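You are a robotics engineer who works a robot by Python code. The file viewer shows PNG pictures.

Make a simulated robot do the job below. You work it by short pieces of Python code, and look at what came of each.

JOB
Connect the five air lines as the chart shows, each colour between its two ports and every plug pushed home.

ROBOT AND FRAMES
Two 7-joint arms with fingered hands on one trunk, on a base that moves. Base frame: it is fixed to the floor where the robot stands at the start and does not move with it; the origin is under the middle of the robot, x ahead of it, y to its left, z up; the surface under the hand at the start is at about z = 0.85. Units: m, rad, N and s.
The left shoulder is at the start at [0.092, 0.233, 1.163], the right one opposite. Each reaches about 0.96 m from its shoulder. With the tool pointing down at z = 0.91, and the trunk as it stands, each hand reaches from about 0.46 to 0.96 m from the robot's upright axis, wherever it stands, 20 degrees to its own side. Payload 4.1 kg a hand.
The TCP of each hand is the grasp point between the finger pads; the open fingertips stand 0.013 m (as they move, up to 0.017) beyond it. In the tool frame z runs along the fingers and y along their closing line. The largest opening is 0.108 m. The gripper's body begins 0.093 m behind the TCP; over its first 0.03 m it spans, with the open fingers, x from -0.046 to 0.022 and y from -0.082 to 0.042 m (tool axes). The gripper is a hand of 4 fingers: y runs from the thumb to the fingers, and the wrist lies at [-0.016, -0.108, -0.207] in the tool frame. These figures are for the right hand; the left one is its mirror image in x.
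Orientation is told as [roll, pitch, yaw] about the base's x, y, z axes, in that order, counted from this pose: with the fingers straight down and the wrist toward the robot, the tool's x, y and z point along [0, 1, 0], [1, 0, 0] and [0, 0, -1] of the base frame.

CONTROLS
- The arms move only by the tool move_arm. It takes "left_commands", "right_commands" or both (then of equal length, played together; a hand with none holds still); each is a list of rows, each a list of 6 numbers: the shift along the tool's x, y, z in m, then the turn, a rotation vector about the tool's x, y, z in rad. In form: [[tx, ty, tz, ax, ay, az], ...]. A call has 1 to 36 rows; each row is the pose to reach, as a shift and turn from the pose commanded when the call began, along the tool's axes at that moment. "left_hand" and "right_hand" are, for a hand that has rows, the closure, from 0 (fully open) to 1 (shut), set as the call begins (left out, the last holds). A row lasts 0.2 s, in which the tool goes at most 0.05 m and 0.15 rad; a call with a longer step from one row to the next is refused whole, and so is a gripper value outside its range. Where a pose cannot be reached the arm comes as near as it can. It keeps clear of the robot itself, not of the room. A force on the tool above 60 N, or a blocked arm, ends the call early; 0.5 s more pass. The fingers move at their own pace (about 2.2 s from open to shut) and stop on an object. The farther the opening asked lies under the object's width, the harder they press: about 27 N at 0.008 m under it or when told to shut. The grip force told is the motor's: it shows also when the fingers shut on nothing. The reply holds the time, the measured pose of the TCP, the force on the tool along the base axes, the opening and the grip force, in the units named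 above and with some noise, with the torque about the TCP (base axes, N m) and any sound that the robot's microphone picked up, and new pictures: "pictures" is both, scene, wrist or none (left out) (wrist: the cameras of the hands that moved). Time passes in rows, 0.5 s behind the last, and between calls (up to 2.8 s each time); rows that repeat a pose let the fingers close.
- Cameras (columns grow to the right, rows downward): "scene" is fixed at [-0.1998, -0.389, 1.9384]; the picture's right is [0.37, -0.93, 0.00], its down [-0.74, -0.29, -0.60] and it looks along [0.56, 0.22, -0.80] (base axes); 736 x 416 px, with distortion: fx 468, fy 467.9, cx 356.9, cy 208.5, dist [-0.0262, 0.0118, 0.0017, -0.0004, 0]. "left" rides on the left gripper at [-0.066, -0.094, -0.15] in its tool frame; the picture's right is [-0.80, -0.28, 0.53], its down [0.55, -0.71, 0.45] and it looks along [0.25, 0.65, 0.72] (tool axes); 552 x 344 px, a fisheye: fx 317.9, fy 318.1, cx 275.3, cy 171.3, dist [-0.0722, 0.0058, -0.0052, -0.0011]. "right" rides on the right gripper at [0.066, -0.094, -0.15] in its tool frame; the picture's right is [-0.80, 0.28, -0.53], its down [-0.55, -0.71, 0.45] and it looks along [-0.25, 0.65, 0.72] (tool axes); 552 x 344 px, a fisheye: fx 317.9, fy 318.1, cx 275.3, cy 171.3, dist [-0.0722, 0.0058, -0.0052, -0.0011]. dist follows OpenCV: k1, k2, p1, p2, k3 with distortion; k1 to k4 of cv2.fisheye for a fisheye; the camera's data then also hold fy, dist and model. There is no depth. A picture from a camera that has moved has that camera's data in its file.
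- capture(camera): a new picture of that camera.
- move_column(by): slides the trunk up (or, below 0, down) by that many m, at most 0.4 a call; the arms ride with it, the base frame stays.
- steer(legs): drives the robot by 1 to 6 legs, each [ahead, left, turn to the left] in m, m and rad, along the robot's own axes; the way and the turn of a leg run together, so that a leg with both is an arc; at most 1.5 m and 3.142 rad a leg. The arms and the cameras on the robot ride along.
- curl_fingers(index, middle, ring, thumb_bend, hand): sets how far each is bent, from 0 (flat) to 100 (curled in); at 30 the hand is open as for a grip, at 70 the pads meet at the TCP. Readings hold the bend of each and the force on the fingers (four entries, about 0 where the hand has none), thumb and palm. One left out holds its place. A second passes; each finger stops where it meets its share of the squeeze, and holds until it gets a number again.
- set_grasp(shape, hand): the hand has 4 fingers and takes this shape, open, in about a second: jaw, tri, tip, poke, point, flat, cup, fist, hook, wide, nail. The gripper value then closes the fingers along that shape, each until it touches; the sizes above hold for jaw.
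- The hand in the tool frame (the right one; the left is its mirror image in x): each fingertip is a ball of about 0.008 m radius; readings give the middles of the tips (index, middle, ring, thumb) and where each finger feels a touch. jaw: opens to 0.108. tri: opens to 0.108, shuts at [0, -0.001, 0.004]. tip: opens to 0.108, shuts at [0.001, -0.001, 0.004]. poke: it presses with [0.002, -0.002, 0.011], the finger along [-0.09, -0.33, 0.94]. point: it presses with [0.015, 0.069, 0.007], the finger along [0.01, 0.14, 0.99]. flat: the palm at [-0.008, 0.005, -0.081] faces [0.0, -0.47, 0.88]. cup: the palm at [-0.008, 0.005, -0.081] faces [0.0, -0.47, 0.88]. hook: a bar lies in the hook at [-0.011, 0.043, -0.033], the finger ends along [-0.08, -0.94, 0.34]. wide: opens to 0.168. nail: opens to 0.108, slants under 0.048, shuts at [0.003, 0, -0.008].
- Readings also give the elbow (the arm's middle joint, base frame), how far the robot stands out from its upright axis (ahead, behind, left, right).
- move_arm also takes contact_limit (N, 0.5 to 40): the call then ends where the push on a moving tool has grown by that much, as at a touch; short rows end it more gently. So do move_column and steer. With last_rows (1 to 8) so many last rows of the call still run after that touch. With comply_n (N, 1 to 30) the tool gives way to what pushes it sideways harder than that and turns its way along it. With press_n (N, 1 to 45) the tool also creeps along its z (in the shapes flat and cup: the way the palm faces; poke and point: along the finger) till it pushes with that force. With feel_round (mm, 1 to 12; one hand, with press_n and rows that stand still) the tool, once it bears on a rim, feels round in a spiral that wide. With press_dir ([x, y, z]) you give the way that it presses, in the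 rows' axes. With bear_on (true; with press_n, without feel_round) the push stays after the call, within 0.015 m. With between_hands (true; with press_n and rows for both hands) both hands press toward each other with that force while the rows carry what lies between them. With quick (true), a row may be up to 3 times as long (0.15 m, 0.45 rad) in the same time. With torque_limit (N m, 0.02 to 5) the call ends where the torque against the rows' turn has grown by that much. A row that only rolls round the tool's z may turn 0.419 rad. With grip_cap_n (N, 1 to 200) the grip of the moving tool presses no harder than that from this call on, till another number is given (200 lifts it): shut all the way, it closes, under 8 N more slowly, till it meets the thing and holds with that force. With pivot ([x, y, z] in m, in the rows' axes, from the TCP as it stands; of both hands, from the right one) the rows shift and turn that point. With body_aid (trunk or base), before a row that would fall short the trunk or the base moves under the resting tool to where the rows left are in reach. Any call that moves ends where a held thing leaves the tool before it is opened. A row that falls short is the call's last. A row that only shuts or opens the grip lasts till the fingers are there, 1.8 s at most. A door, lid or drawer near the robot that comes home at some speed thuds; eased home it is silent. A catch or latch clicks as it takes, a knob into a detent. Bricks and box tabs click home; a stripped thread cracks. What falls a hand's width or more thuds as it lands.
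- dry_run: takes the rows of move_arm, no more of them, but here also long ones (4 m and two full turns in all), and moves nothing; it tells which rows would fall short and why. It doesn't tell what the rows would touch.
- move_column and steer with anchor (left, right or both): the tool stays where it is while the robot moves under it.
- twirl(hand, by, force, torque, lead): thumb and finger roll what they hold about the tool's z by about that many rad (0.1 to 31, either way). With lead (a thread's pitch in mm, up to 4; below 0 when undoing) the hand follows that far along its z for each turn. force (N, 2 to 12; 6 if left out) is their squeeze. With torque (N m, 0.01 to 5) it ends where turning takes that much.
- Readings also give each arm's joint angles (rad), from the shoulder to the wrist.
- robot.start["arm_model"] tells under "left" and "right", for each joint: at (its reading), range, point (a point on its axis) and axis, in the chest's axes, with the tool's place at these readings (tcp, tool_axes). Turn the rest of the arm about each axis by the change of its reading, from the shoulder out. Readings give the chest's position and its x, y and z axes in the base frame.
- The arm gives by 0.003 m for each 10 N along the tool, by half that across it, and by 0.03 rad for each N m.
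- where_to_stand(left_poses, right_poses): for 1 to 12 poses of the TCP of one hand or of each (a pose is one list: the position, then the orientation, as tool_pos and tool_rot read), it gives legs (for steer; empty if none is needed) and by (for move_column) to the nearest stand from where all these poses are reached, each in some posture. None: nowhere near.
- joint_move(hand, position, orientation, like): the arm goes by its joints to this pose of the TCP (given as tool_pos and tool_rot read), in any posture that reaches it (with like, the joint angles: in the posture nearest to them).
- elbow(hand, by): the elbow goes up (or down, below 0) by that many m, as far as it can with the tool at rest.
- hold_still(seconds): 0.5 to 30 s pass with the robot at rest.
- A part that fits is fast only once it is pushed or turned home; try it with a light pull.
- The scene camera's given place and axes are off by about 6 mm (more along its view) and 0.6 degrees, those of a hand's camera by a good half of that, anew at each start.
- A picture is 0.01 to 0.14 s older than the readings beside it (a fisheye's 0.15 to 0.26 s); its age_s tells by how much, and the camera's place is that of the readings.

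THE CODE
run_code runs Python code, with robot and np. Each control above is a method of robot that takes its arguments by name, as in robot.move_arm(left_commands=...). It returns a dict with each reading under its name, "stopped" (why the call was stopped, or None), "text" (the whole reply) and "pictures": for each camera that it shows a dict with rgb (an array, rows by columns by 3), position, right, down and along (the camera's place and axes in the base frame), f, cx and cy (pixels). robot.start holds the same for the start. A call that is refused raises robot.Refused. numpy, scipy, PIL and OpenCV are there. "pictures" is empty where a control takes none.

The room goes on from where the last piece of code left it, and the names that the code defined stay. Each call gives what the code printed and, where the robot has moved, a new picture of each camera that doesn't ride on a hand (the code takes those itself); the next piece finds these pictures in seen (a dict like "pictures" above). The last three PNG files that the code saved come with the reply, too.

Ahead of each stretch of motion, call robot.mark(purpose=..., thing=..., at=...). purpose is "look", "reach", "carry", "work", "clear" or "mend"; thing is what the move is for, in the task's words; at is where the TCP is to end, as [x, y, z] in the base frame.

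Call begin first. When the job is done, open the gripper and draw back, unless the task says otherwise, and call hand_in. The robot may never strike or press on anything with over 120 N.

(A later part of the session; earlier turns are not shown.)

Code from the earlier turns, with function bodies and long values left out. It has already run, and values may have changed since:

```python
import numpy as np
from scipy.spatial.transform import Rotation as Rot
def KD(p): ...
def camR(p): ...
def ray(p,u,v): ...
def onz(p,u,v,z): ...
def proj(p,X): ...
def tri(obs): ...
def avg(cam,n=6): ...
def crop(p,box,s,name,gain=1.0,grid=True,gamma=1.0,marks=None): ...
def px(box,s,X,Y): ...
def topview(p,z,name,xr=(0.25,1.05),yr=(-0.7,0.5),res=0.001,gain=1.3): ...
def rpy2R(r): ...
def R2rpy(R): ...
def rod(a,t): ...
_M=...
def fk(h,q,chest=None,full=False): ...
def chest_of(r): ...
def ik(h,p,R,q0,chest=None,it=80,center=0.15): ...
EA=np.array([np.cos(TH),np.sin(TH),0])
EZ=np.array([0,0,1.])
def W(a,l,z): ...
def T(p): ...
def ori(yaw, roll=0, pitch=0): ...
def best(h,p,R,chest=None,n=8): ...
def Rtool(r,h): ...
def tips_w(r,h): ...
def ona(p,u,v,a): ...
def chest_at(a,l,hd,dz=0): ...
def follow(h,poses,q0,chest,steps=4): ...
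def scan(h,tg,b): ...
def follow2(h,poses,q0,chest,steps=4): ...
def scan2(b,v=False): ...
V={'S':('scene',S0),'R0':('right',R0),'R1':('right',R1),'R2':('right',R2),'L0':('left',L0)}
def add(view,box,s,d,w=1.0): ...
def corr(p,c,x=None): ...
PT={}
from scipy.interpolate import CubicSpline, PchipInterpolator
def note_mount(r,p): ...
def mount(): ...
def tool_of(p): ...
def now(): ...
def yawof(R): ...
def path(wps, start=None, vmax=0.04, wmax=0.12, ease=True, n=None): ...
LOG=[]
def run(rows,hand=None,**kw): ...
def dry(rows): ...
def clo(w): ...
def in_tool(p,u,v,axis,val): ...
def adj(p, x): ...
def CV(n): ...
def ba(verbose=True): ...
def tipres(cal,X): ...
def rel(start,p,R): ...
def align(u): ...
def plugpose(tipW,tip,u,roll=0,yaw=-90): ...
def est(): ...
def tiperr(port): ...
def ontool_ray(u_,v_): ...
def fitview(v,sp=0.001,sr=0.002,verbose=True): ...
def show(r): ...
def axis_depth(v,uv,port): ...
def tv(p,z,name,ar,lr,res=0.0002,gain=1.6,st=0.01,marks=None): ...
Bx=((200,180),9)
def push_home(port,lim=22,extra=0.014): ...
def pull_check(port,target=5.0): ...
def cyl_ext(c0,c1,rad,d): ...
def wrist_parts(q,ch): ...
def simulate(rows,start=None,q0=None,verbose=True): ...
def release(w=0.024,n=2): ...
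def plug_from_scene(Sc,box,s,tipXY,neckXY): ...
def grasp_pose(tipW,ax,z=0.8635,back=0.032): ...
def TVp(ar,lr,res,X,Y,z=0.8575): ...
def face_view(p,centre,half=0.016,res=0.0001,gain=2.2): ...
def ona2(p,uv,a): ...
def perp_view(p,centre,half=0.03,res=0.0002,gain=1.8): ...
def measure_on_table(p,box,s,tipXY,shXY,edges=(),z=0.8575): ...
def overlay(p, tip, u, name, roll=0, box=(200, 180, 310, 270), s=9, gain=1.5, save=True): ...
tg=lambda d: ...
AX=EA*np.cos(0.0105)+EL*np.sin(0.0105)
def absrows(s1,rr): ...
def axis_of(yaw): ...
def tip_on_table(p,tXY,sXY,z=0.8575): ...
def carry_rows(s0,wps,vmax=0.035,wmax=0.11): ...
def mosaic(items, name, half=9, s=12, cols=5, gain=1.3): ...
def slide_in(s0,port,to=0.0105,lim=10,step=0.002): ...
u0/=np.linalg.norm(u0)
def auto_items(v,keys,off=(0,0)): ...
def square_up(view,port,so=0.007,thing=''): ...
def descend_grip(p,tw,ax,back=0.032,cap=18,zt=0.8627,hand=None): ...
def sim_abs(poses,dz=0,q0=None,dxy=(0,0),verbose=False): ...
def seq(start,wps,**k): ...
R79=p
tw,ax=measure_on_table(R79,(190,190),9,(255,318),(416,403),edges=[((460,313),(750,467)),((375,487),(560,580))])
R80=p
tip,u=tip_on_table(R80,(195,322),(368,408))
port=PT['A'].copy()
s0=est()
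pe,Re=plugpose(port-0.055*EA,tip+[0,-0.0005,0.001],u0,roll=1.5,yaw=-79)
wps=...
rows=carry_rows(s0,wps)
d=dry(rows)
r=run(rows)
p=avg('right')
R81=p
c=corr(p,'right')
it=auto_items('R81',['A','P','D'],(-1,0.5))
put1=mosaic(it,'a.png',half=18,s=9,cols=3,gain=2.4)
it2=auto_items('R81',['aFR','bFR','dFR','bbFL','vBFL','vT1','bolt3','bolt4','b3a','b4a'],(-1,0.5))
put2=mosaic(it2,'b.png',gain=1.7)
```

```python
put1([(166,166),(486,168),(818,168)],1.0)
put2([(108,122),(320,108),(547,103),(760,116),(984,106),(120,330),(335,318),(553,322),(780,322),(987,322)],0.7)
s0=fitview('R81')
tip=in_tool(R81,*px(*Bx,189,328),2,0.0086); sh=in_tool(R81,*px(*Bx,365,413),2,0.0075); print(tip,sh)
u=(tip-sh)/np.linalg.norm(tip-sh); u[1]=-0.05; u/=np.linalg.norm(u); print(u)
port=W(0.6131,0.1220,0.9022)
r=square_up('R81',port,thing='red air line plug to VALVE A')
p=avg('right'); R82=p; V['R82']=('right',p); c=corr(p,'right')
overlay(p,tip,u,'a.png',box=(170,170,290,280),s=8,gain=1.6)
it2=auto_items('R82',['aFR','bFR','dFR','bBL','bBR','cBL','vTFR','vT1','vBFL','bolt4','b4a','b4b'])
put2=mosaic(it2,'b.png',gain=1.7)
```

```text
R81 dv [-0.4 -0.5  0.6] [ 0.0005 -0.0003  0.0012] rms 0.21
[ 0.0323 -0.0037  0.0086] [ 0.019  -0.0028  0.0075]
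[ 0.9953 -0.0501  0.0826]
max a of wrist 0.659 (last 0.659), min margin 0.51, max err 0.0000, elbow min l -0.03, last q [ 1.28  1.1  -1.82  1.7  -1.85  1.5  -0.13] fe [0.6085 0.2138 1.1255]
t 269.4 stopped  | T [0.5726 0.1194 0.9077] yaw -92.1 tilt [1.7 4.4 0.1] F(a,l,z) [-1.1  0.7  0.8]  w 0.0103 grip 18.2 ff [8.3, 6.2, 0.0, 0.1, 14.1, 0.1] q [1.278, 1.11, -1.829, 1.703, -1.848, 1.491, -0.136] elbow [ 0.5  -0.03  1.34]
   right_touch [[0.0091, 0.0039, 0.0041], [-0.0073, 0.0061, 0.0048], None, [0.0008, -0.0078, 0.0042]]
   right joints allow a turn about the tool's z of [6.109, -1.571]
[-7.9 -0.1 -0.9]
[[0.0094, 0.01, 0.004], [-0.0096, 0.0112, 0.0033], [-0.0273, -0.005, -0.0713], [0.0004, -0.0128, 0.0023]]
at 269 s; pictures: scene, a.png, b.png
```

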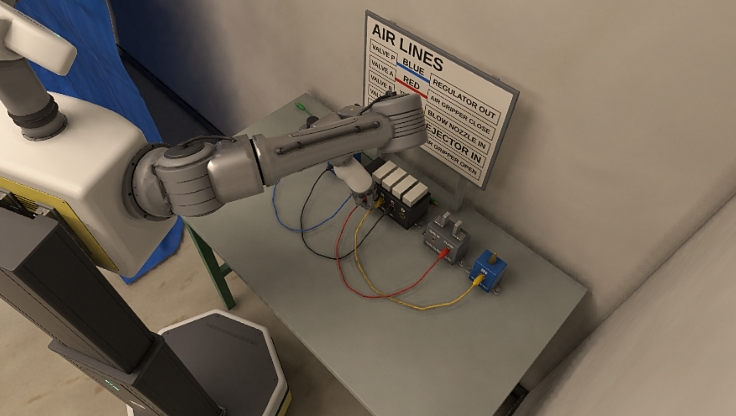

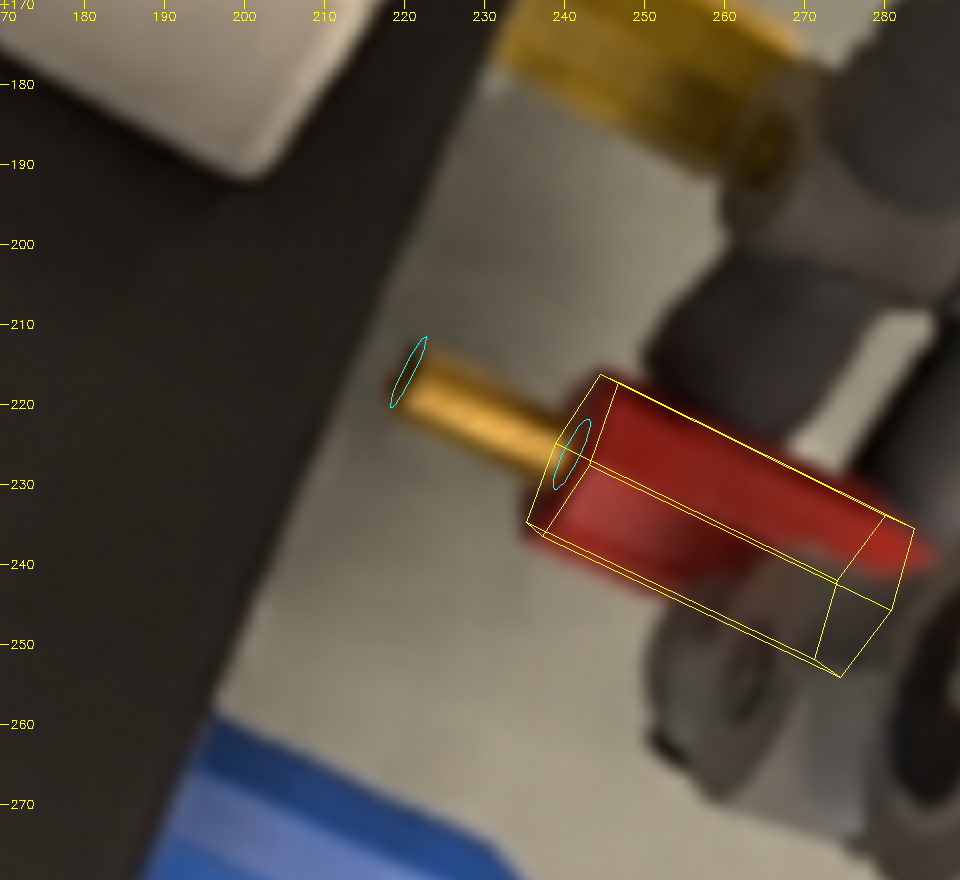

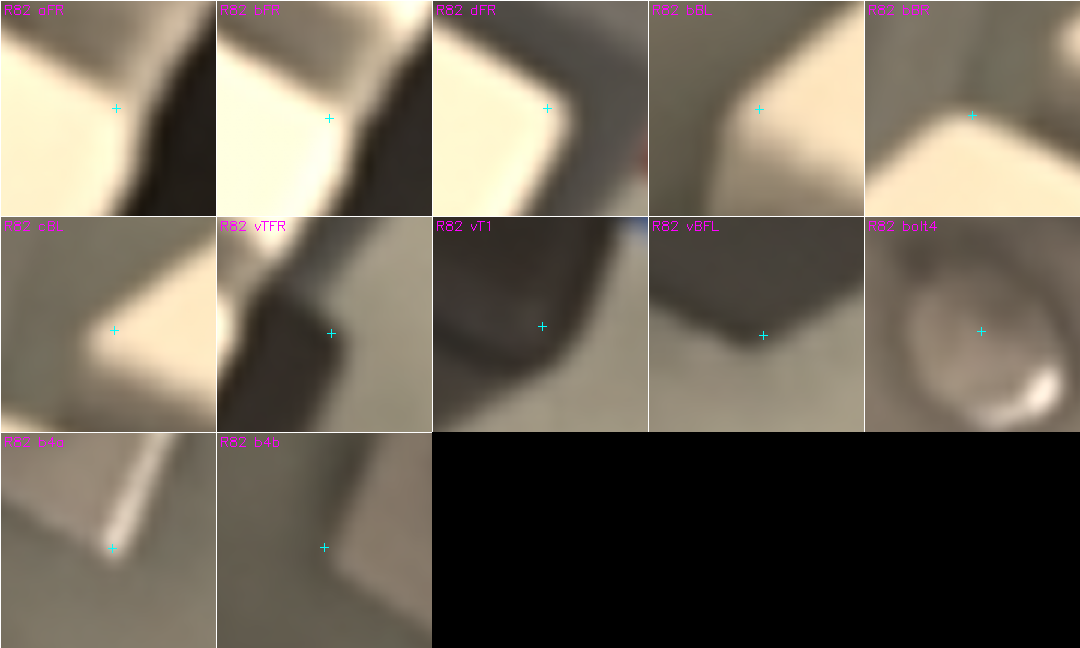

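```python
put2([(103,130),(322,137),(550,115),(750,118),(962,135),(108,343),(325,345),(527,335),(750,354),(983,342),(112,565),(328,573)],0.7)
s0=fitview('R82')
tip=in_tool(R82,*px((170,170),8,407,379),2,0.0087); print(tip)
print(T(s0[0]+s0[1]@tip-port)*1000, tiperr(port))
```

```text
R82 dv [ 0.1 -0.8  0.4] [-0.0011 -0.0007  0.0005] rms 0.33
[ 0.0321 -0.0043  0.0087]
[-8.4426 -0.5392 -0.9453] [-8.1  0.4 -1. ]
at 269 s; pictures: none, as the robot has not moved
```

```python
s0=(0.75*s0[0]+0.25*est()[0],s0[1])
robot.mark(purpose='work',thing='push red plug into VALVE A',at=(port+0.015*AX-s0[1]@tip).tolist())
r=slide_in(s0,port)
p=avg('right'); overlay(p,tip,u,'b.png',box=(170,170,310,310),s=6,gain=1.7)
```

```text
t 271.9 stopped  | T [0.5882 0.1182 0.9094] yaw -92.6 tilt [1.7 4.2 0.1] F(a,l,z) [-4.9  0.5 -0.2]  w 0.0099 grip 18.2 ff [7.2, 6.9, 0.0, 0.0, 13.4, 0.1] q [1.279, 1.103, -1.82, 1.646, -1.833, 1.489, -0.183] elbow [ 0.5  -0.02  1.34]
   right_touch [[0.0095, 0.0051, 0.0048], [-0.0083, 0.0062, 0.0034], None, [0.0014, -0.0079, 0.0037]]
   right joints allow a turn about the tool's z of [6.109, -3.491]
tip [ 7.8 -0.6  0.3] [[0.0091, 0.0102, 0.0043], [-0.0096, 0.0112, 0.0033], [-0.0273, -0.005, -0.0713], [0.0004, -0.0128, 0.0023]]
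at 272 s; pictures: scene, b.png
```

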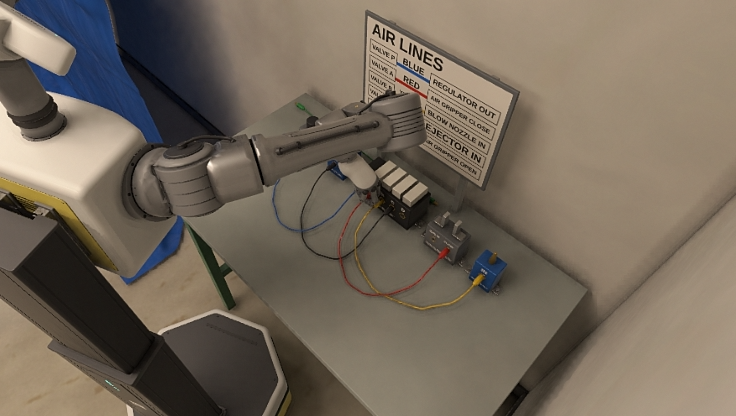

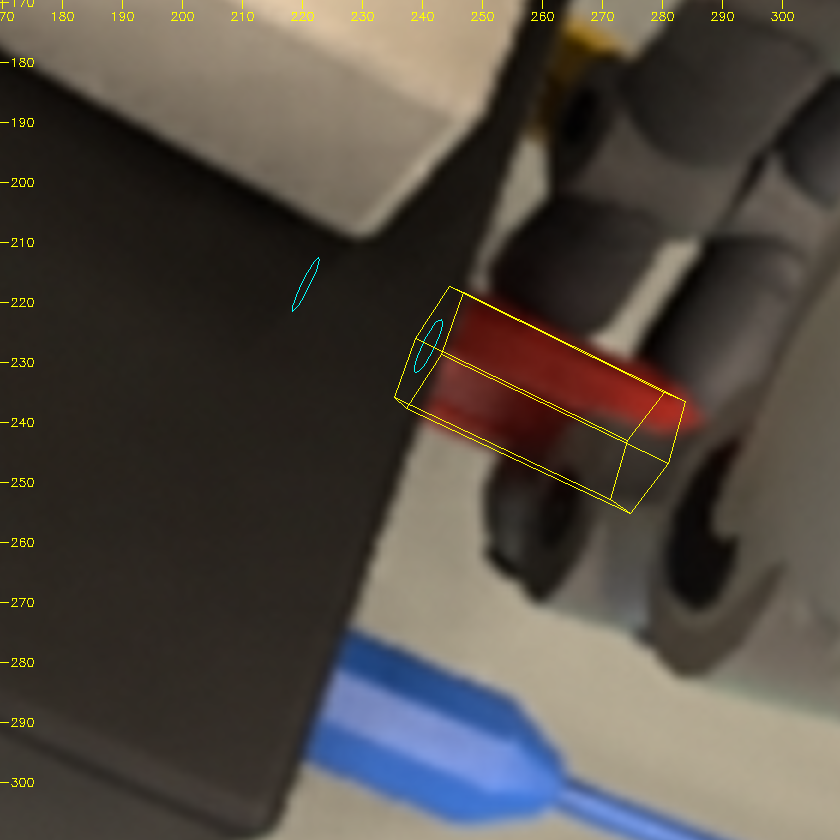

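```python
r=push_home(port,extra=0.0145); print(r['right_fingertips'])
if r.get('heard')=='snap':
    robot.mark(purpose='work',thing='light pull on red plug in VALVE A',at=(est()[0]-0.003*EA).tolist())
    r=pull_check(port,6)
p=avg('right'); crop(p,(0,0,552,344),2,'c.png',gain=1.5)
s=avg('scene',8); cs=corr(s,'scene')
tv(cs,0.8575,'a.png',(0.18,0.85),(-0.48,0.70),res=0.001,st=0.05,gain=1.4)
pl=avg('left'); crop(pl,(380,60,552,260),5,'b.png',gain=1.3)
```

```text
t 274.2 stopped  | T [0.5964 0.1183 0.9109] yaw -92.5 tilt [1.7 3.7 0.1] F(a,l,z) [-19.5  -0.5  -0.6]  w 0.0077 grip 26.4 ff [11.9, 9.8, 0.0, 0.0, 20.3, 0.1] q [1.279, 1.098, -1.817, 1.604, -1.82, 1.487, -0.227] elbow [ 0.51 -0.02  1.34]
   right_touch [[0.0098, 0.0035, 0.0047], [-0.0089, 0.0048, 0.0045], None, [-0.0002, -0.0081, 0.0055]]
   right joints allow a turn about the tool's z of [6.109, -3.491]
   heard snap
tip [15.9 -0.3  1.9] heard snap
[[0.0095, 0.0087, 0.0039], [-0.0114, 0.0087, 0.003], [-0.0273, -0.005, -0.0713], [0.0004, -0.0128, 0.0023]]
t 275.7 stopped  | T [0.5955 0.1177 0.9104] yaw -92.7 tilt [1.7 4.6 0.1] F(a,l,z) [5.  0.6 0.5] ('mean', array([4.5 , 0.68, 0.28])) w 0.0071 grip 25.9 ff [11.6, 8.2, 0.1, 0.0, 19.3, 0.0] q [1.281, 1.105, -1.817, 1.639, -1.838, 1.491, -0.188] elbow [ 0.51 -0.03  1.34]
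   right_touch [[0.0088, 0.0043, 0.0047], [-0.0093, 0.0039, 0.004], None, [0.0004, -0.0072, 0.0047]]
   right joints allow a turn about the tool's z of [6.109, -3.491]
tip [14.7 -0.3  2.5]
at 276 s; pictures: scene, c.png, a.png, b.png
```

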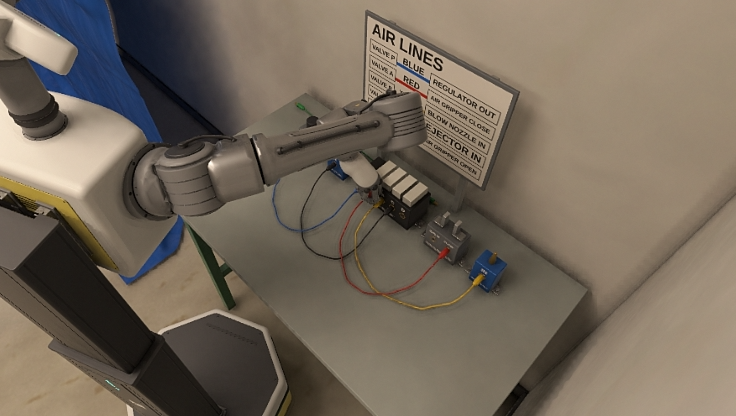

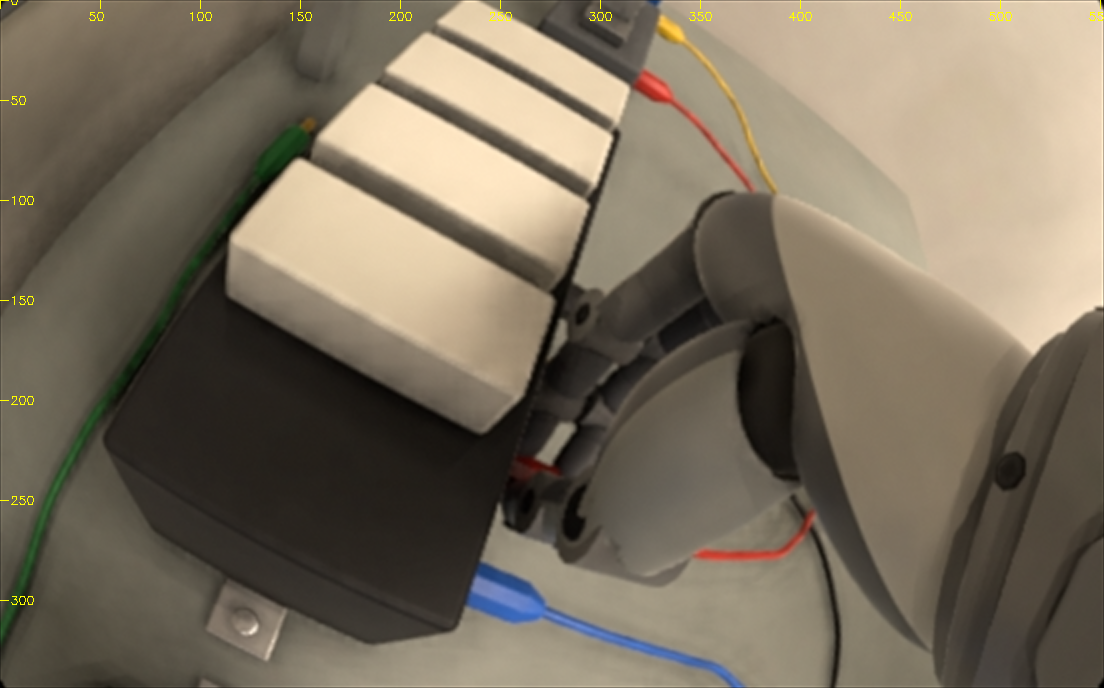

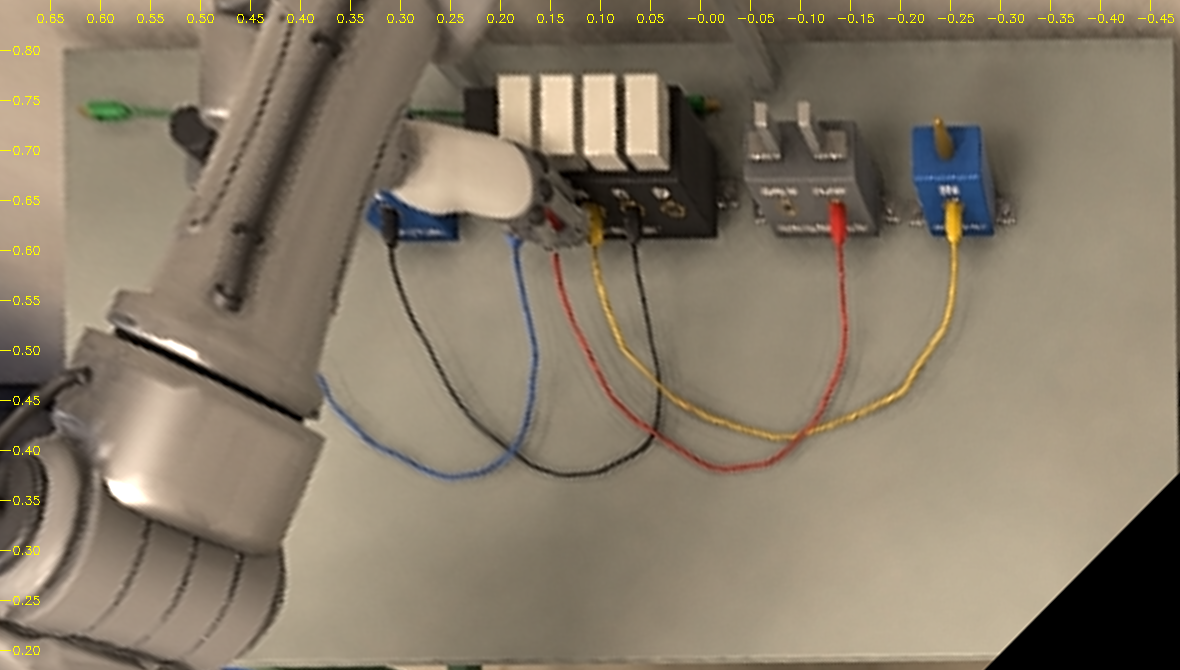

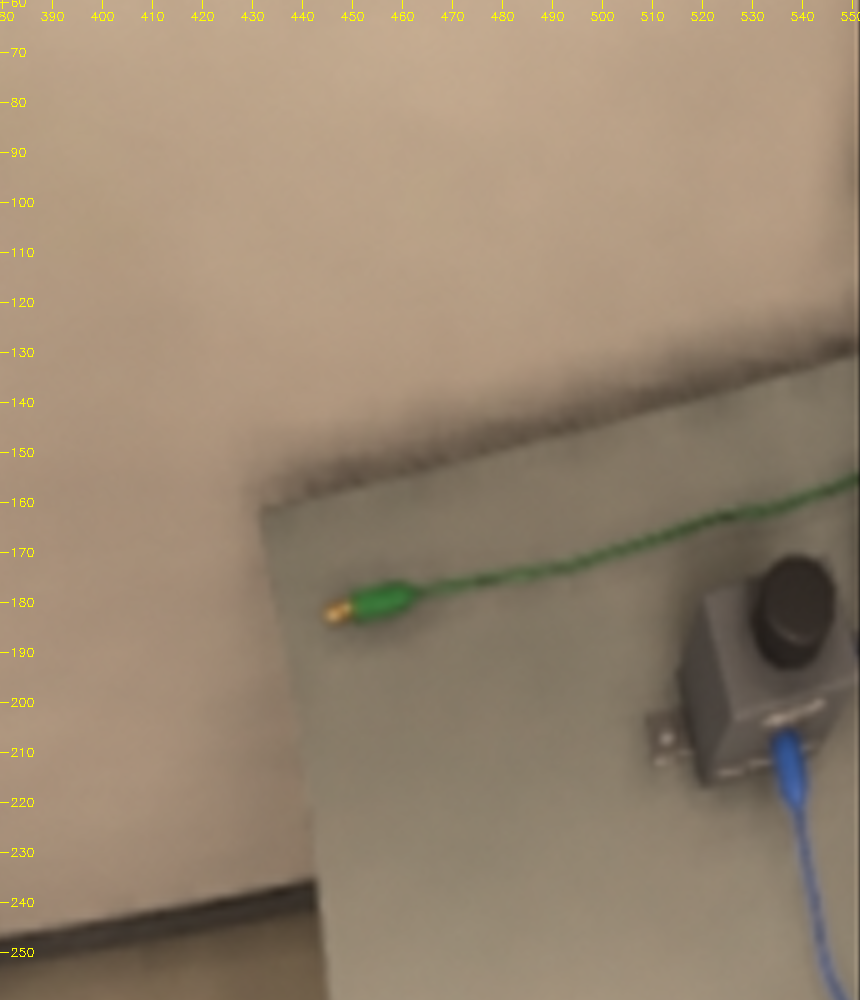

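```python
cl=corr(pl,'left'); B=((380,60),5)
print('green tip',T(onz(cl,*px(*B,324,616),0.8575)),'sh',T(onz(cl,*px(*B,353,608),0.8575)),'neck',T(onz(cl,*px(*B,420,593),0.8575)))
print('table corner',T(onz(cl,*px(*B,259,509),0.851)),'wall foot',T(onz(cl,*px(*B,310,903),0.0)),T(onz(cl,*px(*B,5,956),0.0)))
tv(cs,0.8575,'a.png',(0.70,0.78),(0.53,0.65),res=0.00015,gain=1.6)
def left_pts(dz=0):
    r=LOG[-1]; ch=chest_of(r); ch=(ch[0]+dz*EZ,ch[1]); p,R,pts,axs=fk('left',np.array(r['left_joint angles']),ch,True)
    P=[pts[3]+(pts[5]-pts[3])*t for t in np.linspace(0,1,6)]+[p+R@np.array(x) for x in ((0,0.06,0),(0,-0.06,0),(0,0.04,-0.07),(0,-0.02,-0.11),(-0.066,-0.094,-0.15),(0.016,-0.108,-0.207))]
    return np.array(P)
print(np.round(T(left_pts()),2))
def clearL(o,poses,dz):
    LP=left_pts(dz); out=[]
    for row,(p,R) in zip(o,poses):
        el=W(*row[3:6]); fe=W(*row[6:9])
        P=[el+(fe-el)*t for t in np.linspace(0,1,6)]+[p+R@np.array(x) for x in ((0,0,0),(0,0.03,-0.07),(0,-0.02,-0.11),(0.066,-0.094,-0.15),(-0.016,-0.108,-0.207))]
        out.append(np.min(np.linalg.norm(np.array(P)[:,None]-LP[None],axis=2)))
    return np.array(out)
s0=est()
gg,Rgg,_=grasp_pose(W(0.741,0.622,0.8575),axis_of(0))
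G1=seq(s0,[(s0[0]+0.028*EZ-0.006*EA,s0[1]),(W(0.55,0.18,0.975),ori(-78,1.5,4)),(W(0.54,0.42,1.0),ori(-40,1.5,4)),(W(0.63,0.565,1.0),ori(-12,1.5,4)),(gg+0.13*EZ,Rgg)])
o1=sim_abs(G1); print('to green',o1[:,1].min(),o1[:,2].max(),o1[:,0].max(),clearL(o1,G1,0).min(),np.round(o1[-1,9:],2))
o=sim_abs([(gg+0.02*EZ,Rgg),(gg,Rgg),(gg+0.04*EZ,Rgg)],-0.11,q0=o1[-1,9:]); print(np.round(o,2))
st=(gg+0.25*EZ,Rgg)
peD,ReD=plugpose(PT['D']-0.055*EA,np.array([0.032,-0.001,0.0087]),u0,roll=1.5,yaw=-79)
wp=[(W(0.72,0.60,1.25),ori(-10,1.5,4)),(W(0.68,0.585,1.44),ori(-35,1.5,4)),(W(0.60,0.50,1.54),ori(-55,1.5,4)),(W(0.52,0.15,1.55),ori(-80,1.5,4)),(W(0.40,-0.25,1.53),ori(-100,1.5,4)),(W(0.37,-0.31,1.46),ori(-100,1.5,4)),
    (W(0.41,-0.22,1.37),ori(-98,1.5,4)),(W(0.47,-0.09,1.20),ori(-92,1.5,4)),(W(0.51,-0.01,1.02),ori(-83,1.5,4)),(W(0.523,0.0,0.94),ori(-79,1.5,4)),(peD,ReD)]
G2=seq(st,wp); o2=sim_abs(G2,0.10,q0=o[-1,9:]); 
print(np.round(np.c_[[T(g[0]) for g in G2],o2[:,:6],clearL(o2,G2,0.10),o2[:,9:]],2)[::2])
```

```text
green tip [0.7401 0.6196 0.8575] sh [0.7408 0.6039 0.8575] neck [0.7405 0.5676 0.8575]
table corner [0.8089 0.643  0.851 ] wall foot [0.8268 0.6688 0.    ] [0.8264 0.9993 0.    ]
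[[0.14 0.86 1.43]
 [0.19 0.83 1.47]
 [0.23 0.8  1.51]
 [0.28 0.76 1.55]
 [0.32 0.73 1.59]
 [0.37 0.7  1.63]
 [0.53 0.75 1.42]
 [0.42 0.7  1.42]
 [0.51 0.74 1.49]
 [0.45 0.72 1.53]
 [0.41 0.63 1.57]
 [0.37 0.7  1.63]]
to green 0.41569344364206673 6.405812457148765e-16 0.7490278351715255 0.2619709093147094 [ 1.51  0.3  -1.68  0.6  -1.84  0.95 -1.88]
[[ 0.75  0.57  0.    0.49  0.29  1.21  0.69  0.54  1.13  1.51  0.3  -1.68  0.6  -1.84  0.95 -1.88]
 [ 0.75  0.53  0.    0.48  0.29  1.19  0.69  0.54  1.11  1.48  0.28 -1.68  0.56 -1.85  0.93 -1.89]
 [ 0.75  0.61  0.    0.49  0.28  1.22  0.69  0.54  1.15  1.54  0.33 -1.67  0.64 -1.83  0.98 -1.88]]
[[ 0.74  0.59  1.13  0.75  0.62  0.    0.49  0.28  1.44  0.29  1.57  0.34 -1.67  0.66 -1.83  1.02 -1.86]
 [ 0.73  0.6   1.2   0.73  0.68  0.    0.49  0.28  1.49  0.23  1.67  0.36 -1.66  0.71 -1.8   1.15 -1.78]
 [ 0.72  0.6   1.27  0.72  0.69  0.    0.48  0.29  1.53  0.17  1.77  0.37 -1.65  0.73 -1.75  1.29 -1.72]
 [ 0.7   0.6   1.34  0.7   0.55  0.    0.46  0.3   1.57  0.14  1.88  0.36 -1.65  0.67 -1.7   1.46 -1.65]
 [ 0.69  0.59  1.41  0.69  0.39  0.    0.44  0.31  1.6   0.14  1.98  0.33 -1.67  0.57 -1.64  1.61 -1.61]
 [ 0.67  0.58  1.47  0.67  0.24  0.    0.42  0.32  1.63  0.14  2.07  0.32 -1.7   0.51 -1.59  1.77 -1.55]
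 [ 0.63  0.54  1.52  0.64  0.1   0.    0.41  0.29  1.68  0.14  2.18  0.42 -1.76  0.68 -1.48  1.91 -1.36]
 [ 0.59  0.49  1.54  0.62  0.05  0.    0.4   0.24  1.71  0.14  2.28  0.55 -1.86  0.9  -1.33  1.96 -1.16]
 [ 0.58  0.43  1.54  0.61  0.07  0.    0.4   0.19  1.74  0.17  2.36  0.69 -1.95  1.13 -1.23  1.94 -1.03]
 [ 0.56  0.36  1.55  0.6   0.07  0.    0.39  0.12  1.76  0.22  2.43  0.84 -2.02  1.34 -1.19  1.94 -0.92]
 [ 0.55  0.29  1.55  0.6   0.04  0.    0.38  0.06  1.76  0.27  2.49  1.01 -2.07  1.51 -1.2   1.97 -0.85]
 [ 0.53  0.22  1.55  0.59  0.    0.    0.36 -0.01  1.76  0.34  2.57  1.18 -2.14  1.64 -1.22  2.01 -0.81]
 [ 0.52  0.15  1.55  0.58  0.    0.    0.33 -0.06  1.76  0.4   2.75  1.3  -2.34  1.74 -1.23  2.01 -0.82]
 [ 0.5   0.08  1.55  0.56  0.    0.01  0.29 -0.11  1.74  0.46  2.97  1.42 -2.57  1.81 -1.28  2.01 -0.87]
 [ 0.48  0.    1.55  0.58  0.    0.09  0.3  -0.17  1.67  0.53  2.97  1.67 -2.54  1.86 -1.45  2.01 -0.9 ]
 [ 0.46 -0.07  1.55  0.51  0.    0.2   0.29 -0.21  1.61  0.6   2.97  1.87 -2.17  1.85 -1.66  2.01 -1.06]
 [ 0.44 -0.14  1.54  0.43  0.    0.3   0.28 -0.23  1.58  0.66  2.65  1.97 -1.53  1.88 -1.89  2.01 -1.33]
 [ 0.42 -0.2   1.54  0.45  0.    0.    0.1  -0.21  1.66  0.72  1.04  2.51 -0.76  1.79 -1.53  2.01 -1.41]
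 [ 0.4  -0.25  1.53  0.43  0.    0.01  0.08 -0.21  1.65  0.78  1.12  2.57 -0.9   1.74 -1.6   1.96 -1.51]
 [ 0.37 -0.3   1.48  0.42  0.    0.03  0.06 -0.24  1.59  0.83  1.41  2.57 -1.15  1.79 -1.78  1.96 -1.6 ]
 [ 0.38 -0.29  1.43  0.43  0.    0.03  0.07 -0.25  1.57  0.82  1.5   2.57 -1.29  1.91 -1.81  1.91 -1.51]
 [ 0.4  -0.23  1.38  0.45  0.01  0.    0.07 -0.23  1.6   0.76  1.32  2.56 -1.3   2.05 -1.71  1.78 -1.24]
 [ 0.42 -0.19  1.33  0.49  0.11  0.    0.12 -0.23  1.62  0.72  1.15  2.45 -1.29  2.15 -1.68  1.65 -1.01]
 [ 0.44 -0.15  1.28  0.52  0.27  0.    0.18 -0.23  1.62  0.69  1.02  2.3  -1.25  2.22 -1.71  1.59 -0.8 ]
 [ 0.46 -0.11  1.23  0.55  0.27  0.    0.25 -0.23  1.6   0.67  0.9   2.11 -1.21  2.24 -1.79  1.58 -0.61]
 [ 0.48 -0.07  1.17  0.56  0.29  0.    0.31 -0.22  1.55  0.67  0.83  1.91 -1.2   2.22 -1.89  1.6  -0.48]
 [ 0.49 -0.04  1.11  0.57  0.34  0.    0.36 -0.21  1.5   0.67  0.81  1.71 -1.25  2.17 -2.01  1.61 -0.4 ]
 [ 0.51 -0.02  1.04  0.58  0.42  0.    0.4  -0.18  1.45  0.68  0.8   1.54 -1.34  2.08 -2.13  1.58 -0.35]
 [ 0.52 -0.    0.98  0.59  0.5   0.    0.42 -0.16  1.4   0.7   0.79  1.4  -1.43  1.95 -2.24  1.5  -0.34]
 [ 0.53  0.    0.92  0.59  0.56  0.    0.43 -0.14  1.37  0.73  0.77  1.29 -1.51  1.81 -2.3   1.42 -0.33]]
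at 276 s; pictures: a.png
```

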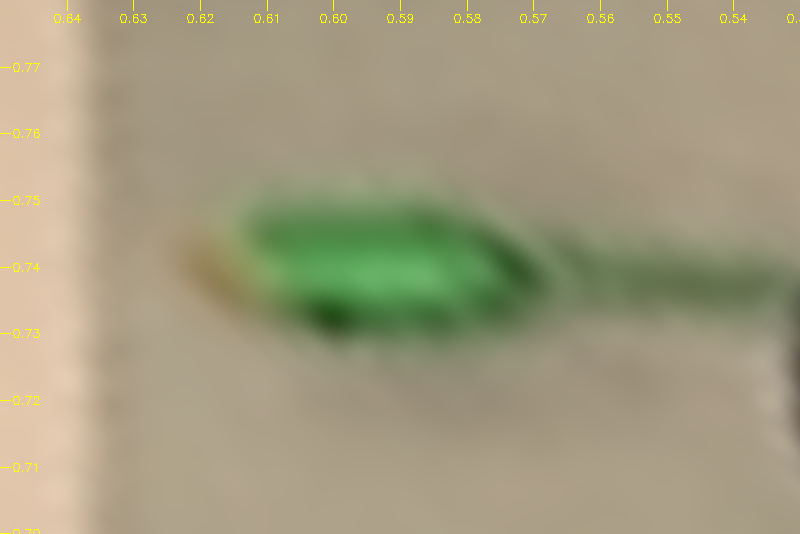

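```python
def line_clear(o,poses):
    out=[]
    for row,(p,R) in zip(o,poses):
        el=W(*row[3:6]); fe=W(*row[6:9]); sh=W(0.144,0.111,1.45)
        P=np.array([el+(fe-el)*t for t in np.linspace(0,1,8)]+[sh+(el-sh)*t for t in np.linspace(0,1,6)])
        h=p-0.07*R[:,0]; L=np.array([np.r_[h[:2],z] for z in np.linspace(h[2]-0.03,max(0.86,h[2]-0.55),15)])
        out.append(np.min(np.linalg.norm(P[:,None]-L[None],axis=2)))
    return np.array(out)
def mk(ro,pi=10):
    return [(W(0.72,0.595,1.25),ori(-4,ro*0.25,6)),(W(0.69,0.58,1.43),ori(-12,ro*0.7,pi)),(W(0.62,0.50,1.53),ori(-22,ro,pi)),(W(0.56,0.15,1.55),ori(-48,ro,pi)),(W(0.44,-0.23,1.53),ori(-76,ro,pi)),(W(0.39,-0.31,1.46),ori(-82,ro*0.9,pi)),
    (W(0.43,-0.23,1.36),ori(-85,ro*0.6,pi)),(W(0.48,-0.10,1.19),ori(-85,ro*0.25,6)),(W(0.512,-0.015,1.02),ori(-81,0,4)),(W(0.523,0.0,0.94),ori(-79,1.5,4)),(peD,ReD)]
for ro in (-30,-45,-60):
    G2=seq(st,mk(ro)); o2=sim_abs(G2,0.10,q0=o[-1,9:])
    print(ro,len(G2),'margin',o2[:,1].min().round(2),'err',o2[:,2].max().round(4),'left',clearL(o2,G2,0.10).min().round(3),'line',line_clear(o2,G2).min().round(3),'dq',np.abs(np.diff(o2[:,9:],axis=0)).max().round(2))
G2=seq(st,mk(-45)); o2=sim_abs(G2,0.10,q0=o[-1,9:])
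print(np.round(np.c_[[T(g[0]) for g in G2],o2[:,:2],o2[:,3:9],clearL(o2,G2,0.10),line_clear(o2,G2),o2[:,9:]],2)[::2])
```

```text
-30 59 margin 0.0 err 0.1408 left 0.096 line 0.18 dq 0.81
-45 59 margin 0.0 err 0.1687 left 0.068 line 0.169 dq 0.8
-60 59 margin 0.0 err 0.1452 left 0.088 line 0.148 dq 0.59
[[ 0.74  0.59  1.13  0.74  0.67  0.49  0.28  1.45  0.68  0.54  1.37  0.29  0.28  1.57  0.35 -1.69  0.71 -1.86  1.   -1.81]
 [ 0.73  0.59  1.2   0.7   0.82  0.49  0.27  1.51  0.64  0.56  1.43  0.23  0.29  1.71  0.42 -1.74  0.92 -1.94  1.08 -1.6 ]
 [ 0.72  0.59  1.27  0.66  0.8   0.48  0.26  1.56  0.6   0.57  1.49  0.17  0.29  1.83  0.46 -1.77  1.06 -1.99  1.17 -1.45]
 [ 0.71  0.59  1.34  0.62  0.73  0.47  0.26  1.61  0.56  0.58  1.55  0.13  0.29  1.96  0.48 -1.8   1.17 -2.04  1.27 -1.34]
 [ 0.7   0.58  1.41  0.58  0.64  0.45  0.26  1.65  0.52  0.58  1.59  0.1   0.28  2.08  0.5  -1.83  1.25 -2.07  1.37 -1.26]
 [ 0.67  0.57  1.47  0.53  0.51  0.42  0.26  1.69  0.48  0.58  1.63  0.09  0.28  2.21  0.5  -1.87  1.33 -2.07  1.5  -1.2 ]
 [ 0.63  0.52  1.52  0.48  0.37  0.38  0.24  1.73  0.43  0.56  1.66  0.07  0.28  2.35  0.54 -1.92  1.49 -2.03  1.64 -1.13]
 [ 0.61  0.47  1.53  0.46  0.28  0.37  0.22  1.76  0.41  0.54  1.66  0.09  0.27  2.44  0.58 -1.98  1.62 -1.97  1.73 -1.04]
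 [ 0.6   0.41  1.54  0.45  0.22  0.36  0.19  1.78  0.4   0.5   1.66  0.13  0.27  2.5   0.67 -2.04  1.76 -1.92  1.78 -0.98]
 [ 0.59  0.34  1.55  0.45  0.17  0.35  0.14  1.79  0.4   0.45  1.67  0.18  0.27  2.56  0.78 -2.1   1.9  -1.88  1.84 -0.94]
 [ 0.58  0.26  1.55  0.46  0.11  0.34  0.08  1.79  0.4   0.39  1.67  0.24  0.27  2.62  0.92 -2.16  2.03 -1.88  1.9  -0.92]
 [ 0.57  0.19  1.55  0.46  0.04  0.34  0.02  1.78  0.4   0.33  1.67  0.3   0.26  2.67  1.08 -2.21  2.14 -1.91  1.97 -0.93]
 [ 0.55  0.12  1.55  0.46  0.    0.32 -0.03  1.78  0.4   0.27  1.67  0.35  0.26  2.78  1.21 -2.34  2.24 -1.93  2.01 -0.95]
 [ 0.54  0.05  1.55  0.45  0.    0.28 -0.09  1.77  0.4   0.22  1.67  0.41  0.25  2.97  1.32 -2.57  2.31 -1.97  2.01 -0.99]
 [ 0.52 -0.02  1.55  0.45  0.    0.3  -0.17  1.67  0.4   0.15  1.64  0.48  0.19  2.97  1.65 -2.57  2.4  -2.16  2.01 -1.23]
 [ 0.5  -0.09  1.54  0.41  0.    0.29 -0.23  1.57  0.33  0.09  1.68  0.55  0.17  2.67  1.98 -1.84  2.51 -2.45  2.01 -1.7 ]
 [ 0.47 -0.15  1.54  0.42  0.    0.16 -0.24  1.6   0.35  0.02  1.67  0.6   0.22  1.37  2.3  -0.78  2.44 -2.28  2.01 -1.54]
 [ 0.45 -0.21  1.53  0.4   0.    0.07 -0.21  1.64  0.34 -0.02  1.66  0.65  0.26  1.17  2.56 -0.83  2.39 -2.24  1.84 -1.42]
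 [ 0.42 -0.27  1.51  0.4   0.    0.06 -0.24  1.57  0.34 -0.07  1.64  0.7   0.24  1.5   2.57 -1.12  2.4  -2.38  1.83 -1.6 ]
 [ 0.39 -0.31  1.46  0.41  0.    0.07 -0.25  1.56  0.35 -0.08  1.6   0.71  0.26  1.54  2.57 -1.31  2.43 -2.45  1.75 -1.54]
 [ 0.41 -0.28  1.41  0.42  0.    0.07 -0.24  1.59  0.36 -0.09  1.57  0.72  0.27  1.36  2.57 -1.34  2.41 -2.33  1.76 -1.27]
 [ 0.43 -0.23  1.36  0.45  0.11  0.12 -0.23  1.63  0.4  -0.06  1.54  0.7   0.28  1.14  2.45 -1.27  2.41 -2.18  1.78 -0.96]
 [ 0.45 -0.18  1.3   0.49  0.12  0.19 -0.23  1.63  0.43 -0.03  1.5   0.68  0.29  0.96  2.27 -1.19  2.4  -2.1   1.78 -0.75]
 [ 0.46 -0.14  1.25  0.52  0.15  0.26 -0.23  1.6   0.46  0.    1.45  0.67  0.29  0.83  2.08 -1.12  2.36 -2.06  1.8  -0.6 ]
 [ 0.48 -0.1   1.2   0.54  0.2   0.31 -0.22  1.55  0.48  0.03  1.4   0.66  0.29  0.77  1.9  -1.1   2.3  -2.06  1.8  -0.5 ]
 [ 0.49 -0.07  1.14  0.56  0.24  0.35 -0.21  1.5   0.5   0.05  1.35  0.67  0.29  0.76  1.74 -1.16  2.24 -2.11  1.77 -0.43]
 [ 0.5  -0.04  1.07  0.57  0.32  0.39 -0.19  1.46  0.52  0.07  1.29  0.67  0.29  0.77  1.59 -1.26  2.14 -2.16  1.69 -0.39]
 [ 0.51 -0.01  1.01  0.58  0.44  0.41 -0.17  1.42  0.53  0.08  1.23  0.69  0.29  0.77  1.47 -1.36  2.02 -2.22  1.57 -0.37]
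 [ 0.52 -0.    0.94  0.59  0.54  0.43 -0.15  1.38  0.54  0.09  1.17  0.72  0.29  0.76  1.34 -1.45  1.87 -2.29  1.46 -0.36]
 [ 0.53  0.    0.91  0.59  0.55  0.43 -0.13  1.36  0.54  0.09  1.13  0.73  0.29  0.76  1.27 -1.51  1.78 -2.31  1.4  -0.32]]
at 276 s; pictures: none, as the robot has not moved
```

```python
import time
ch0=chest_of(LOG[-1]); qn=np.array(LOG[-1]['right_joint angles']); pn,Rn=now(); pf,Rf=fk('right',qn,ch0); OFF=Rn.T@(pn-pf)
lo,hi=_M['right']['rng'].T
def opt_path(P,q_start,q_end,R_end,dz,qinit=None,wpos=60):
    ch=(ch0[0]+dz*EZ,ch0[1]); LP=left_pts(dz); N=len(P)
    def per(q,i):
        p,R,pts,axs=fk('right',q,ch,True); p=p+R@OFF
        el,w=pts[3],pts[5]
        B=np.array([el+(w-el)*t for t in (0.3,0.6,1.0)]+[p+R@np.array(x) for x in ((0,0,0),(0,0.03,-0.07),(0.066,-0.094,-0.15))])
        dl=np.min(np.linalg.norm(B[:,None]-LP[None],axis=2),axis=1)
        h=p-0.07*R[:,0]; arm=np.array([el,(el+w)/2,w]); dh=np.linalg.norm((arm-h)[:,:2],axis=1)+np.maximum(0,arm[:,2]-p[2])
        r=[wpos*(p-P[i]),6*np.maximum(0,0.4-np.minimum(q-lo,hi-q)),40*np.maximum(0,0.19-dl),[4*max(0,0.05-R[2,0])],20*np.maximum(0,0.17-dh),[0.25*(1+R[2,2])]]
        if i==N-1: r.append(30*Rot.from_matrix(R_end.T@R).as_rotvec())
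        else: r.append(np.zeros(3))
        return np.concatenate(r)
    Q=np.array([q_start+(q_end-q_start)*t for t in np.linspace(0,1,N+1)[1:]]) if qinit is None else qinit.copy()
    D1=np.eye(N)-np.eye(N,k=-1); c1=np.zeros((N,7)); c1[0]=q_start
    D2=(D1[1:]-D1[:-1]); c2=c1[1:]-c1[:-1]
    A=np.r_[3*np.kron(D1,np.eye(7)),6*np.kron(D2,np.eye(7))]; b=np.r_[3*c1.ravel(),6*c2.ravel()]
    def cost(Q): return sum((per(q,i)**2).sum() for i,q in enumerate(Q))+((A@Q.ravel()-b)**2).sum()
    lam=1; c=cost(Q)
    for it in range(45):
        H=A.T@A; g=A.T@(A@Q.ravel()-b)
        for i,q in enumerate(Q):
            r0=per(q,i); J=np.array([(per(q+1e-5*e,i)-r0)/1e-5 for e in np.eye(7)]).T
            H[7*i:7*i+7,7*i:7*i+7]+=J.T@J; g[7*i:7*i+7]+=J.T@r0
        for k in range(8):
            Qn=Q-np.linalg.solve(H+lam*np.eye(7*N),g).reshape(N,7); cn=cost(Qn)
            if cn<c: break
            lam*=4
        if cn>=c: break
        dc=c-cn; Q,c=Qn,cn; lam/=3
        if dc<1e-3: break
    poses=[]
    for q in Q:
        p,R=fk('right',q,ch); poses.append((p+R@OFF,R))
    return Q,poses,c
def ypr(R):
    M=ori(0).T@R; a=Rot.from_matrix(M).as_euler('ZYX',degrees=True); return np.round([-a[0],a[2],a[1]])
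wpP=np.array([[0.741,0.59,0.90],[0.73,0.595,1.10],[0.69,0.575,1.40],[0.62,0.49,1.53],[0.54,0.15,1.56],[0.43,-0.23,1.54],[0.37,-0.31,1.47],[0.42,-0.23,1.37],[0.48,-0.10,1.19],[0.512,-0.015,1.02],[0.523,0,0.94]])
sv=np.r_[0,np.cumsum(np.linalg.norm(np.diff(wpP,axis=0),axis=1))]; print(sv[-1]); fP=PchipInterpolator(sv,wpP)
P=np.array([W(*x) for x in fP(np.linspace(0,sv[-1],27)[1:])])
t0=time.time()
Q,poses,c=opt_path(P,o[-1,9:],np.array([1.45,1.58,-1.88,2.13,-1.98,1.55,-0.38]),ori(-79,1.5,4),-0.11)
print(c,time.time()-t0)
chh=(ch0[0]-0.11*EZ,ch0[1])
for q,(p,R) in zip(Q,poses):
    pts=fk('right',q,chh,True)[2]
    print(np.round(T(p),2),ypr(R),'x',np.round(T(R[:,0]),1),'z',np.round(T(R[:,2]),1),'el',np.round(T(pts[3]),2),'w',np.round(T(pts[5]),2),np.round(q,2))
```

```text
2.185141567278813
46.64290536986244 3.641058921813965
[0.74 0.59 0.98] [0. 4. 8.] x [-0.   1.   0.1] z [-0.1  0.1 -1. ] el [0.5  0.26 1.27] w [0.65 0.55 1.2 ] [ 1.62  0.43 -1.6   0.73 -1.75  1.04 -1.93]
[0.73 0.6  1.07] [ 2.  6. 12.] x [-0.   1.   0.2] z [-0.1  0.2 -1. ] el [0.51 0.23 1.31] w [0.65 0.53 1.28] [ 1.69  0.52 -1.53  0.8  -1.68  1.09 -1.98]
[0.73 0.59 1.15] [ 4.  6. 17.] x [-0.1  1.   0.3] z [-0.1  0.3 -1. ] el [0.51 0.21 1.34] w [0.65 0.51 1.36] [ 1.76  0.61 -1.46  0.86 -1.61  1.12 -2.03]
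[0.72 0.59 1.24] [ 7.  4. 23.] x [-0.1  0.9  0.4] z [-0.1  0.4 -0.9] el [0.5  0.18 1.38] w [0.64 0.48 1.43] [ 1.82  0.68 -1.39  0.9  -1.56  1.13 -2.07]
[0.71 0.59 1.32] [11. -0. 28.] x [-0.2  0.9  0.5] z [-0.1  0.5 -0.9] el [0.49 0.16 1.4 ] w [0.62 0.45 1.5 ] [ 1.88  0.75 -1.32  0.93 -1.52  1.12 -2.11]
[0.69 0.57 1.4 ] [17. -5. 33.] x [-0.2  0.8  0.5] z [-0.1  0.5 -0.8] el [0.49 0.14 1.43] w [0.61 0.42 1.56] [ 1.94  0.82 -1.26  0.96 -1.48  1.11 -2.15]
[0.66 0.54 1.48] [ 24. -10.  36.] x [-0.3  0.7  0.6] z [-0.1  0.6 -0.8] el [0.47 0.1  1.45] w [0.58 0.37 1.62] [ 1.99  0.91 -1.19  1.02 -1.43  1.13 -2.2 ]
[0.62 0.49 1.53] [ 29. -14.  36.] x [-0.4  0.7  0.6] z [-0.1  0.6 -0.8] el [0.46 0.06 1.46] w [0.55 0.31 1.66] [ 2.03  1.02 -1.14  1.1  -1.36  1.19 -2.25]
[0.6  0.43 1.54] [ 30. -13.  34.] x [-0.4  0.7  0.6] z [-0.1  0.6 -0.8] el [0.45 0.01 1.46] w [0.53 0.25 1.68] [ 2.04  1.15 -1.11  1.19 -1.31  1.27 -2.3 ]
[0.58 0.34 1.55] [ 30. -13.  32.] x [-0.4  0.7  0.5] z [-0.1  0.6 -0.8] el [ 0.43 -0.05  1.46] w [0.51 0.17 1.69] [ 2.05  1.31 -1.08  1.28 -1.26  1.36 -2.36]
[0.56 0.25 1.56] [ 28. -14.  31.] x [-0.4  0.8  0.5] z [-0.   0.6 -0.8] el [ 0.4  -0.1   1.44] w [0.48 0.09 1.7 ] [ 2.05  1.49 -1.04  1.34 -1.21  1.45 -2.42]
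[0.54 0.17 1.56] [ 25. -15.  31.] x [-0.4  0.8  0.5] z [ 0.   0.6 -0.8] el [ 0.36 -0.16  1.42] w [0.45 0.   1.7 ] [ 2.05  1.66 -1.01  1.38 -1.18  1.52 -2.47]
[0.52 0.08 1.56] [ 22. -17.  32.] x [-0.3  0.8  0.5] z [ 0.1  0.6 -0.8] el [ 0.32 -0.2   1.4 ] w [ 0.41 -0.08  1.69] [ 2.05  1.83 -0.98  1.39 -1.17  1.58 -2.52]
[ 0.5  -0.    1.56] [ 16. -19.  35.] x [-0.2  0.8  0.6] z [ 0.2  0.6 -0.8] el [ 0.27 -0.23  1.37] w [ 0.37 -0.15  1.68] [ 2.05  1.99 -0.95  1.38 -1.17  1.62 -2.56]
[ 0.48 -0.09  1.55] [ 10. -22.  39.] x [-0.1  0.8  0.6] z [ 0.3  0.6 -0.7] el [ 0.23 -0.25  1.35] w [ 0.33 -0.23  1.66] [ 2.04  2.13 -0.92  1.32 -1.2   1.64 -2.59]
[ 0.46 -0.17  1.55] [  3. -24.  44.] x [-0.   0.7  0.7] z [ 0.4  0.7 -0.7] el [ 0.19 -0.26  1.33] w [ 0.28 -0.29  1.64] [ 2.04  2.24 -0.89  1.25 -1.23  1.66 -2.61]
[ 0.43 -0.24  1.54] [ -6. -24.  49.] x [0.1 0.7 0.8] z [ 0.5  0.6 -0.6] el [ 0.15 -0.27  1.31] w [ 0.23 -0.34  1.62] [ 2.02  2.35 -0.85  1.18 -1.28  1.68 -2.63]
[ 0.39 -0.3   1.49] [-23. -14.  50.] x [0.2 0.6 0.8] z [ 0.5  0.6 -0.6] el [ 0.1  -0.27  1.29] w [ 0.19 -0.38  1.59] [ 1.96  2.49 -0.87  1.16 -1.32  1.72 -2.63]
[ 0.39 -0.29  1.44] [-37.   1.  39.] x [0.5 0.6 0.6] z [ 0.4  0.5 -0.8] el [ 0.08 -0.26  1.3 ] w [ 0.22 -0.35  1.59] [ 1.85  2.54 -0.96  1.26 -1.34  1.77 -2.59]
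[ 0.43 -0.23  1.37] [-41.  12.  23.] x [0.6 0.7 0.4] z [ 0.1  0.4 -0.9] el [ 0.09 -0.26  1.33] w [ 0.31 -0.27  1.57] [ 1.7   2.5  -1.06  1.46 -1.34  1.79 -2.48]
[ 0.45 -0.18  1.31] [-45.  18.  11.] x [0.7 0.7 0.2] z [-0.1  0.3 -0.9] el [ 0.11 -0.25  1.36] w [ 0.38 -0.2   1.53] [ 1.57  2.45 -1.14  1.65 -1.36  1.77 -2.29]
[ 0.47 -0.13  1.24] [-51.  20.   3.] x [0.8 0.6 0. ] z [-0.2  0.3 -0.9] el [ 0.14 -0.25  1.37] w [ 0.43 -0.13  1.47] [ 1.47  2.37 -1.2   1.82 -1.4   1.72 -2.02]
[ 0.49 -0.09  1.17] [-58.  18.  -1.] x [ 0.8  0.5 -0. ] z [-0.2  0.3 -0.9] el [ 0.18 -0.25  1.38] w [ 0.46 -0.06  1.4 ] [ 1.4   2.26 -1.25  1.97 -1.48  1.67 -1.68]
[ 0.5  -0.05  1.1 ] [-65.  14.  -3.] x [ 0.9  0.4 -0.1] z [-0.1  0.2 -1. ] el [ 0.24 -0.24  1.37] w [ 0.47 -0.    1.33] [ 1.33  2.1  -1.31  2.08 -1.59  1.63 -1.31]
[ 0.51 -0.02  1.02] [-72.   9.  -2.] x [ 1.   0.3 -0. ] z [-0.1  0.1 -1. ] el [ 0.31 -0.22  1.35] w [0.48 0.05 1.25] [ 1.25  1.9  -1.39  2.15 -1.76  1.62 -0.93]
[ 0.53 -0.    0.94] [-79.   2.   4.] x [1.  0.2 0.1] z [ 0.1  0.  -1. ] el [ 0.38 -0.19  1.31] w [0.48 0.09 1.16] [ 1.16  1.7  -1.47  2.16 -1.96  1.63 -0.54]
at 276 s; pictures: none, as the robot has not moved
```

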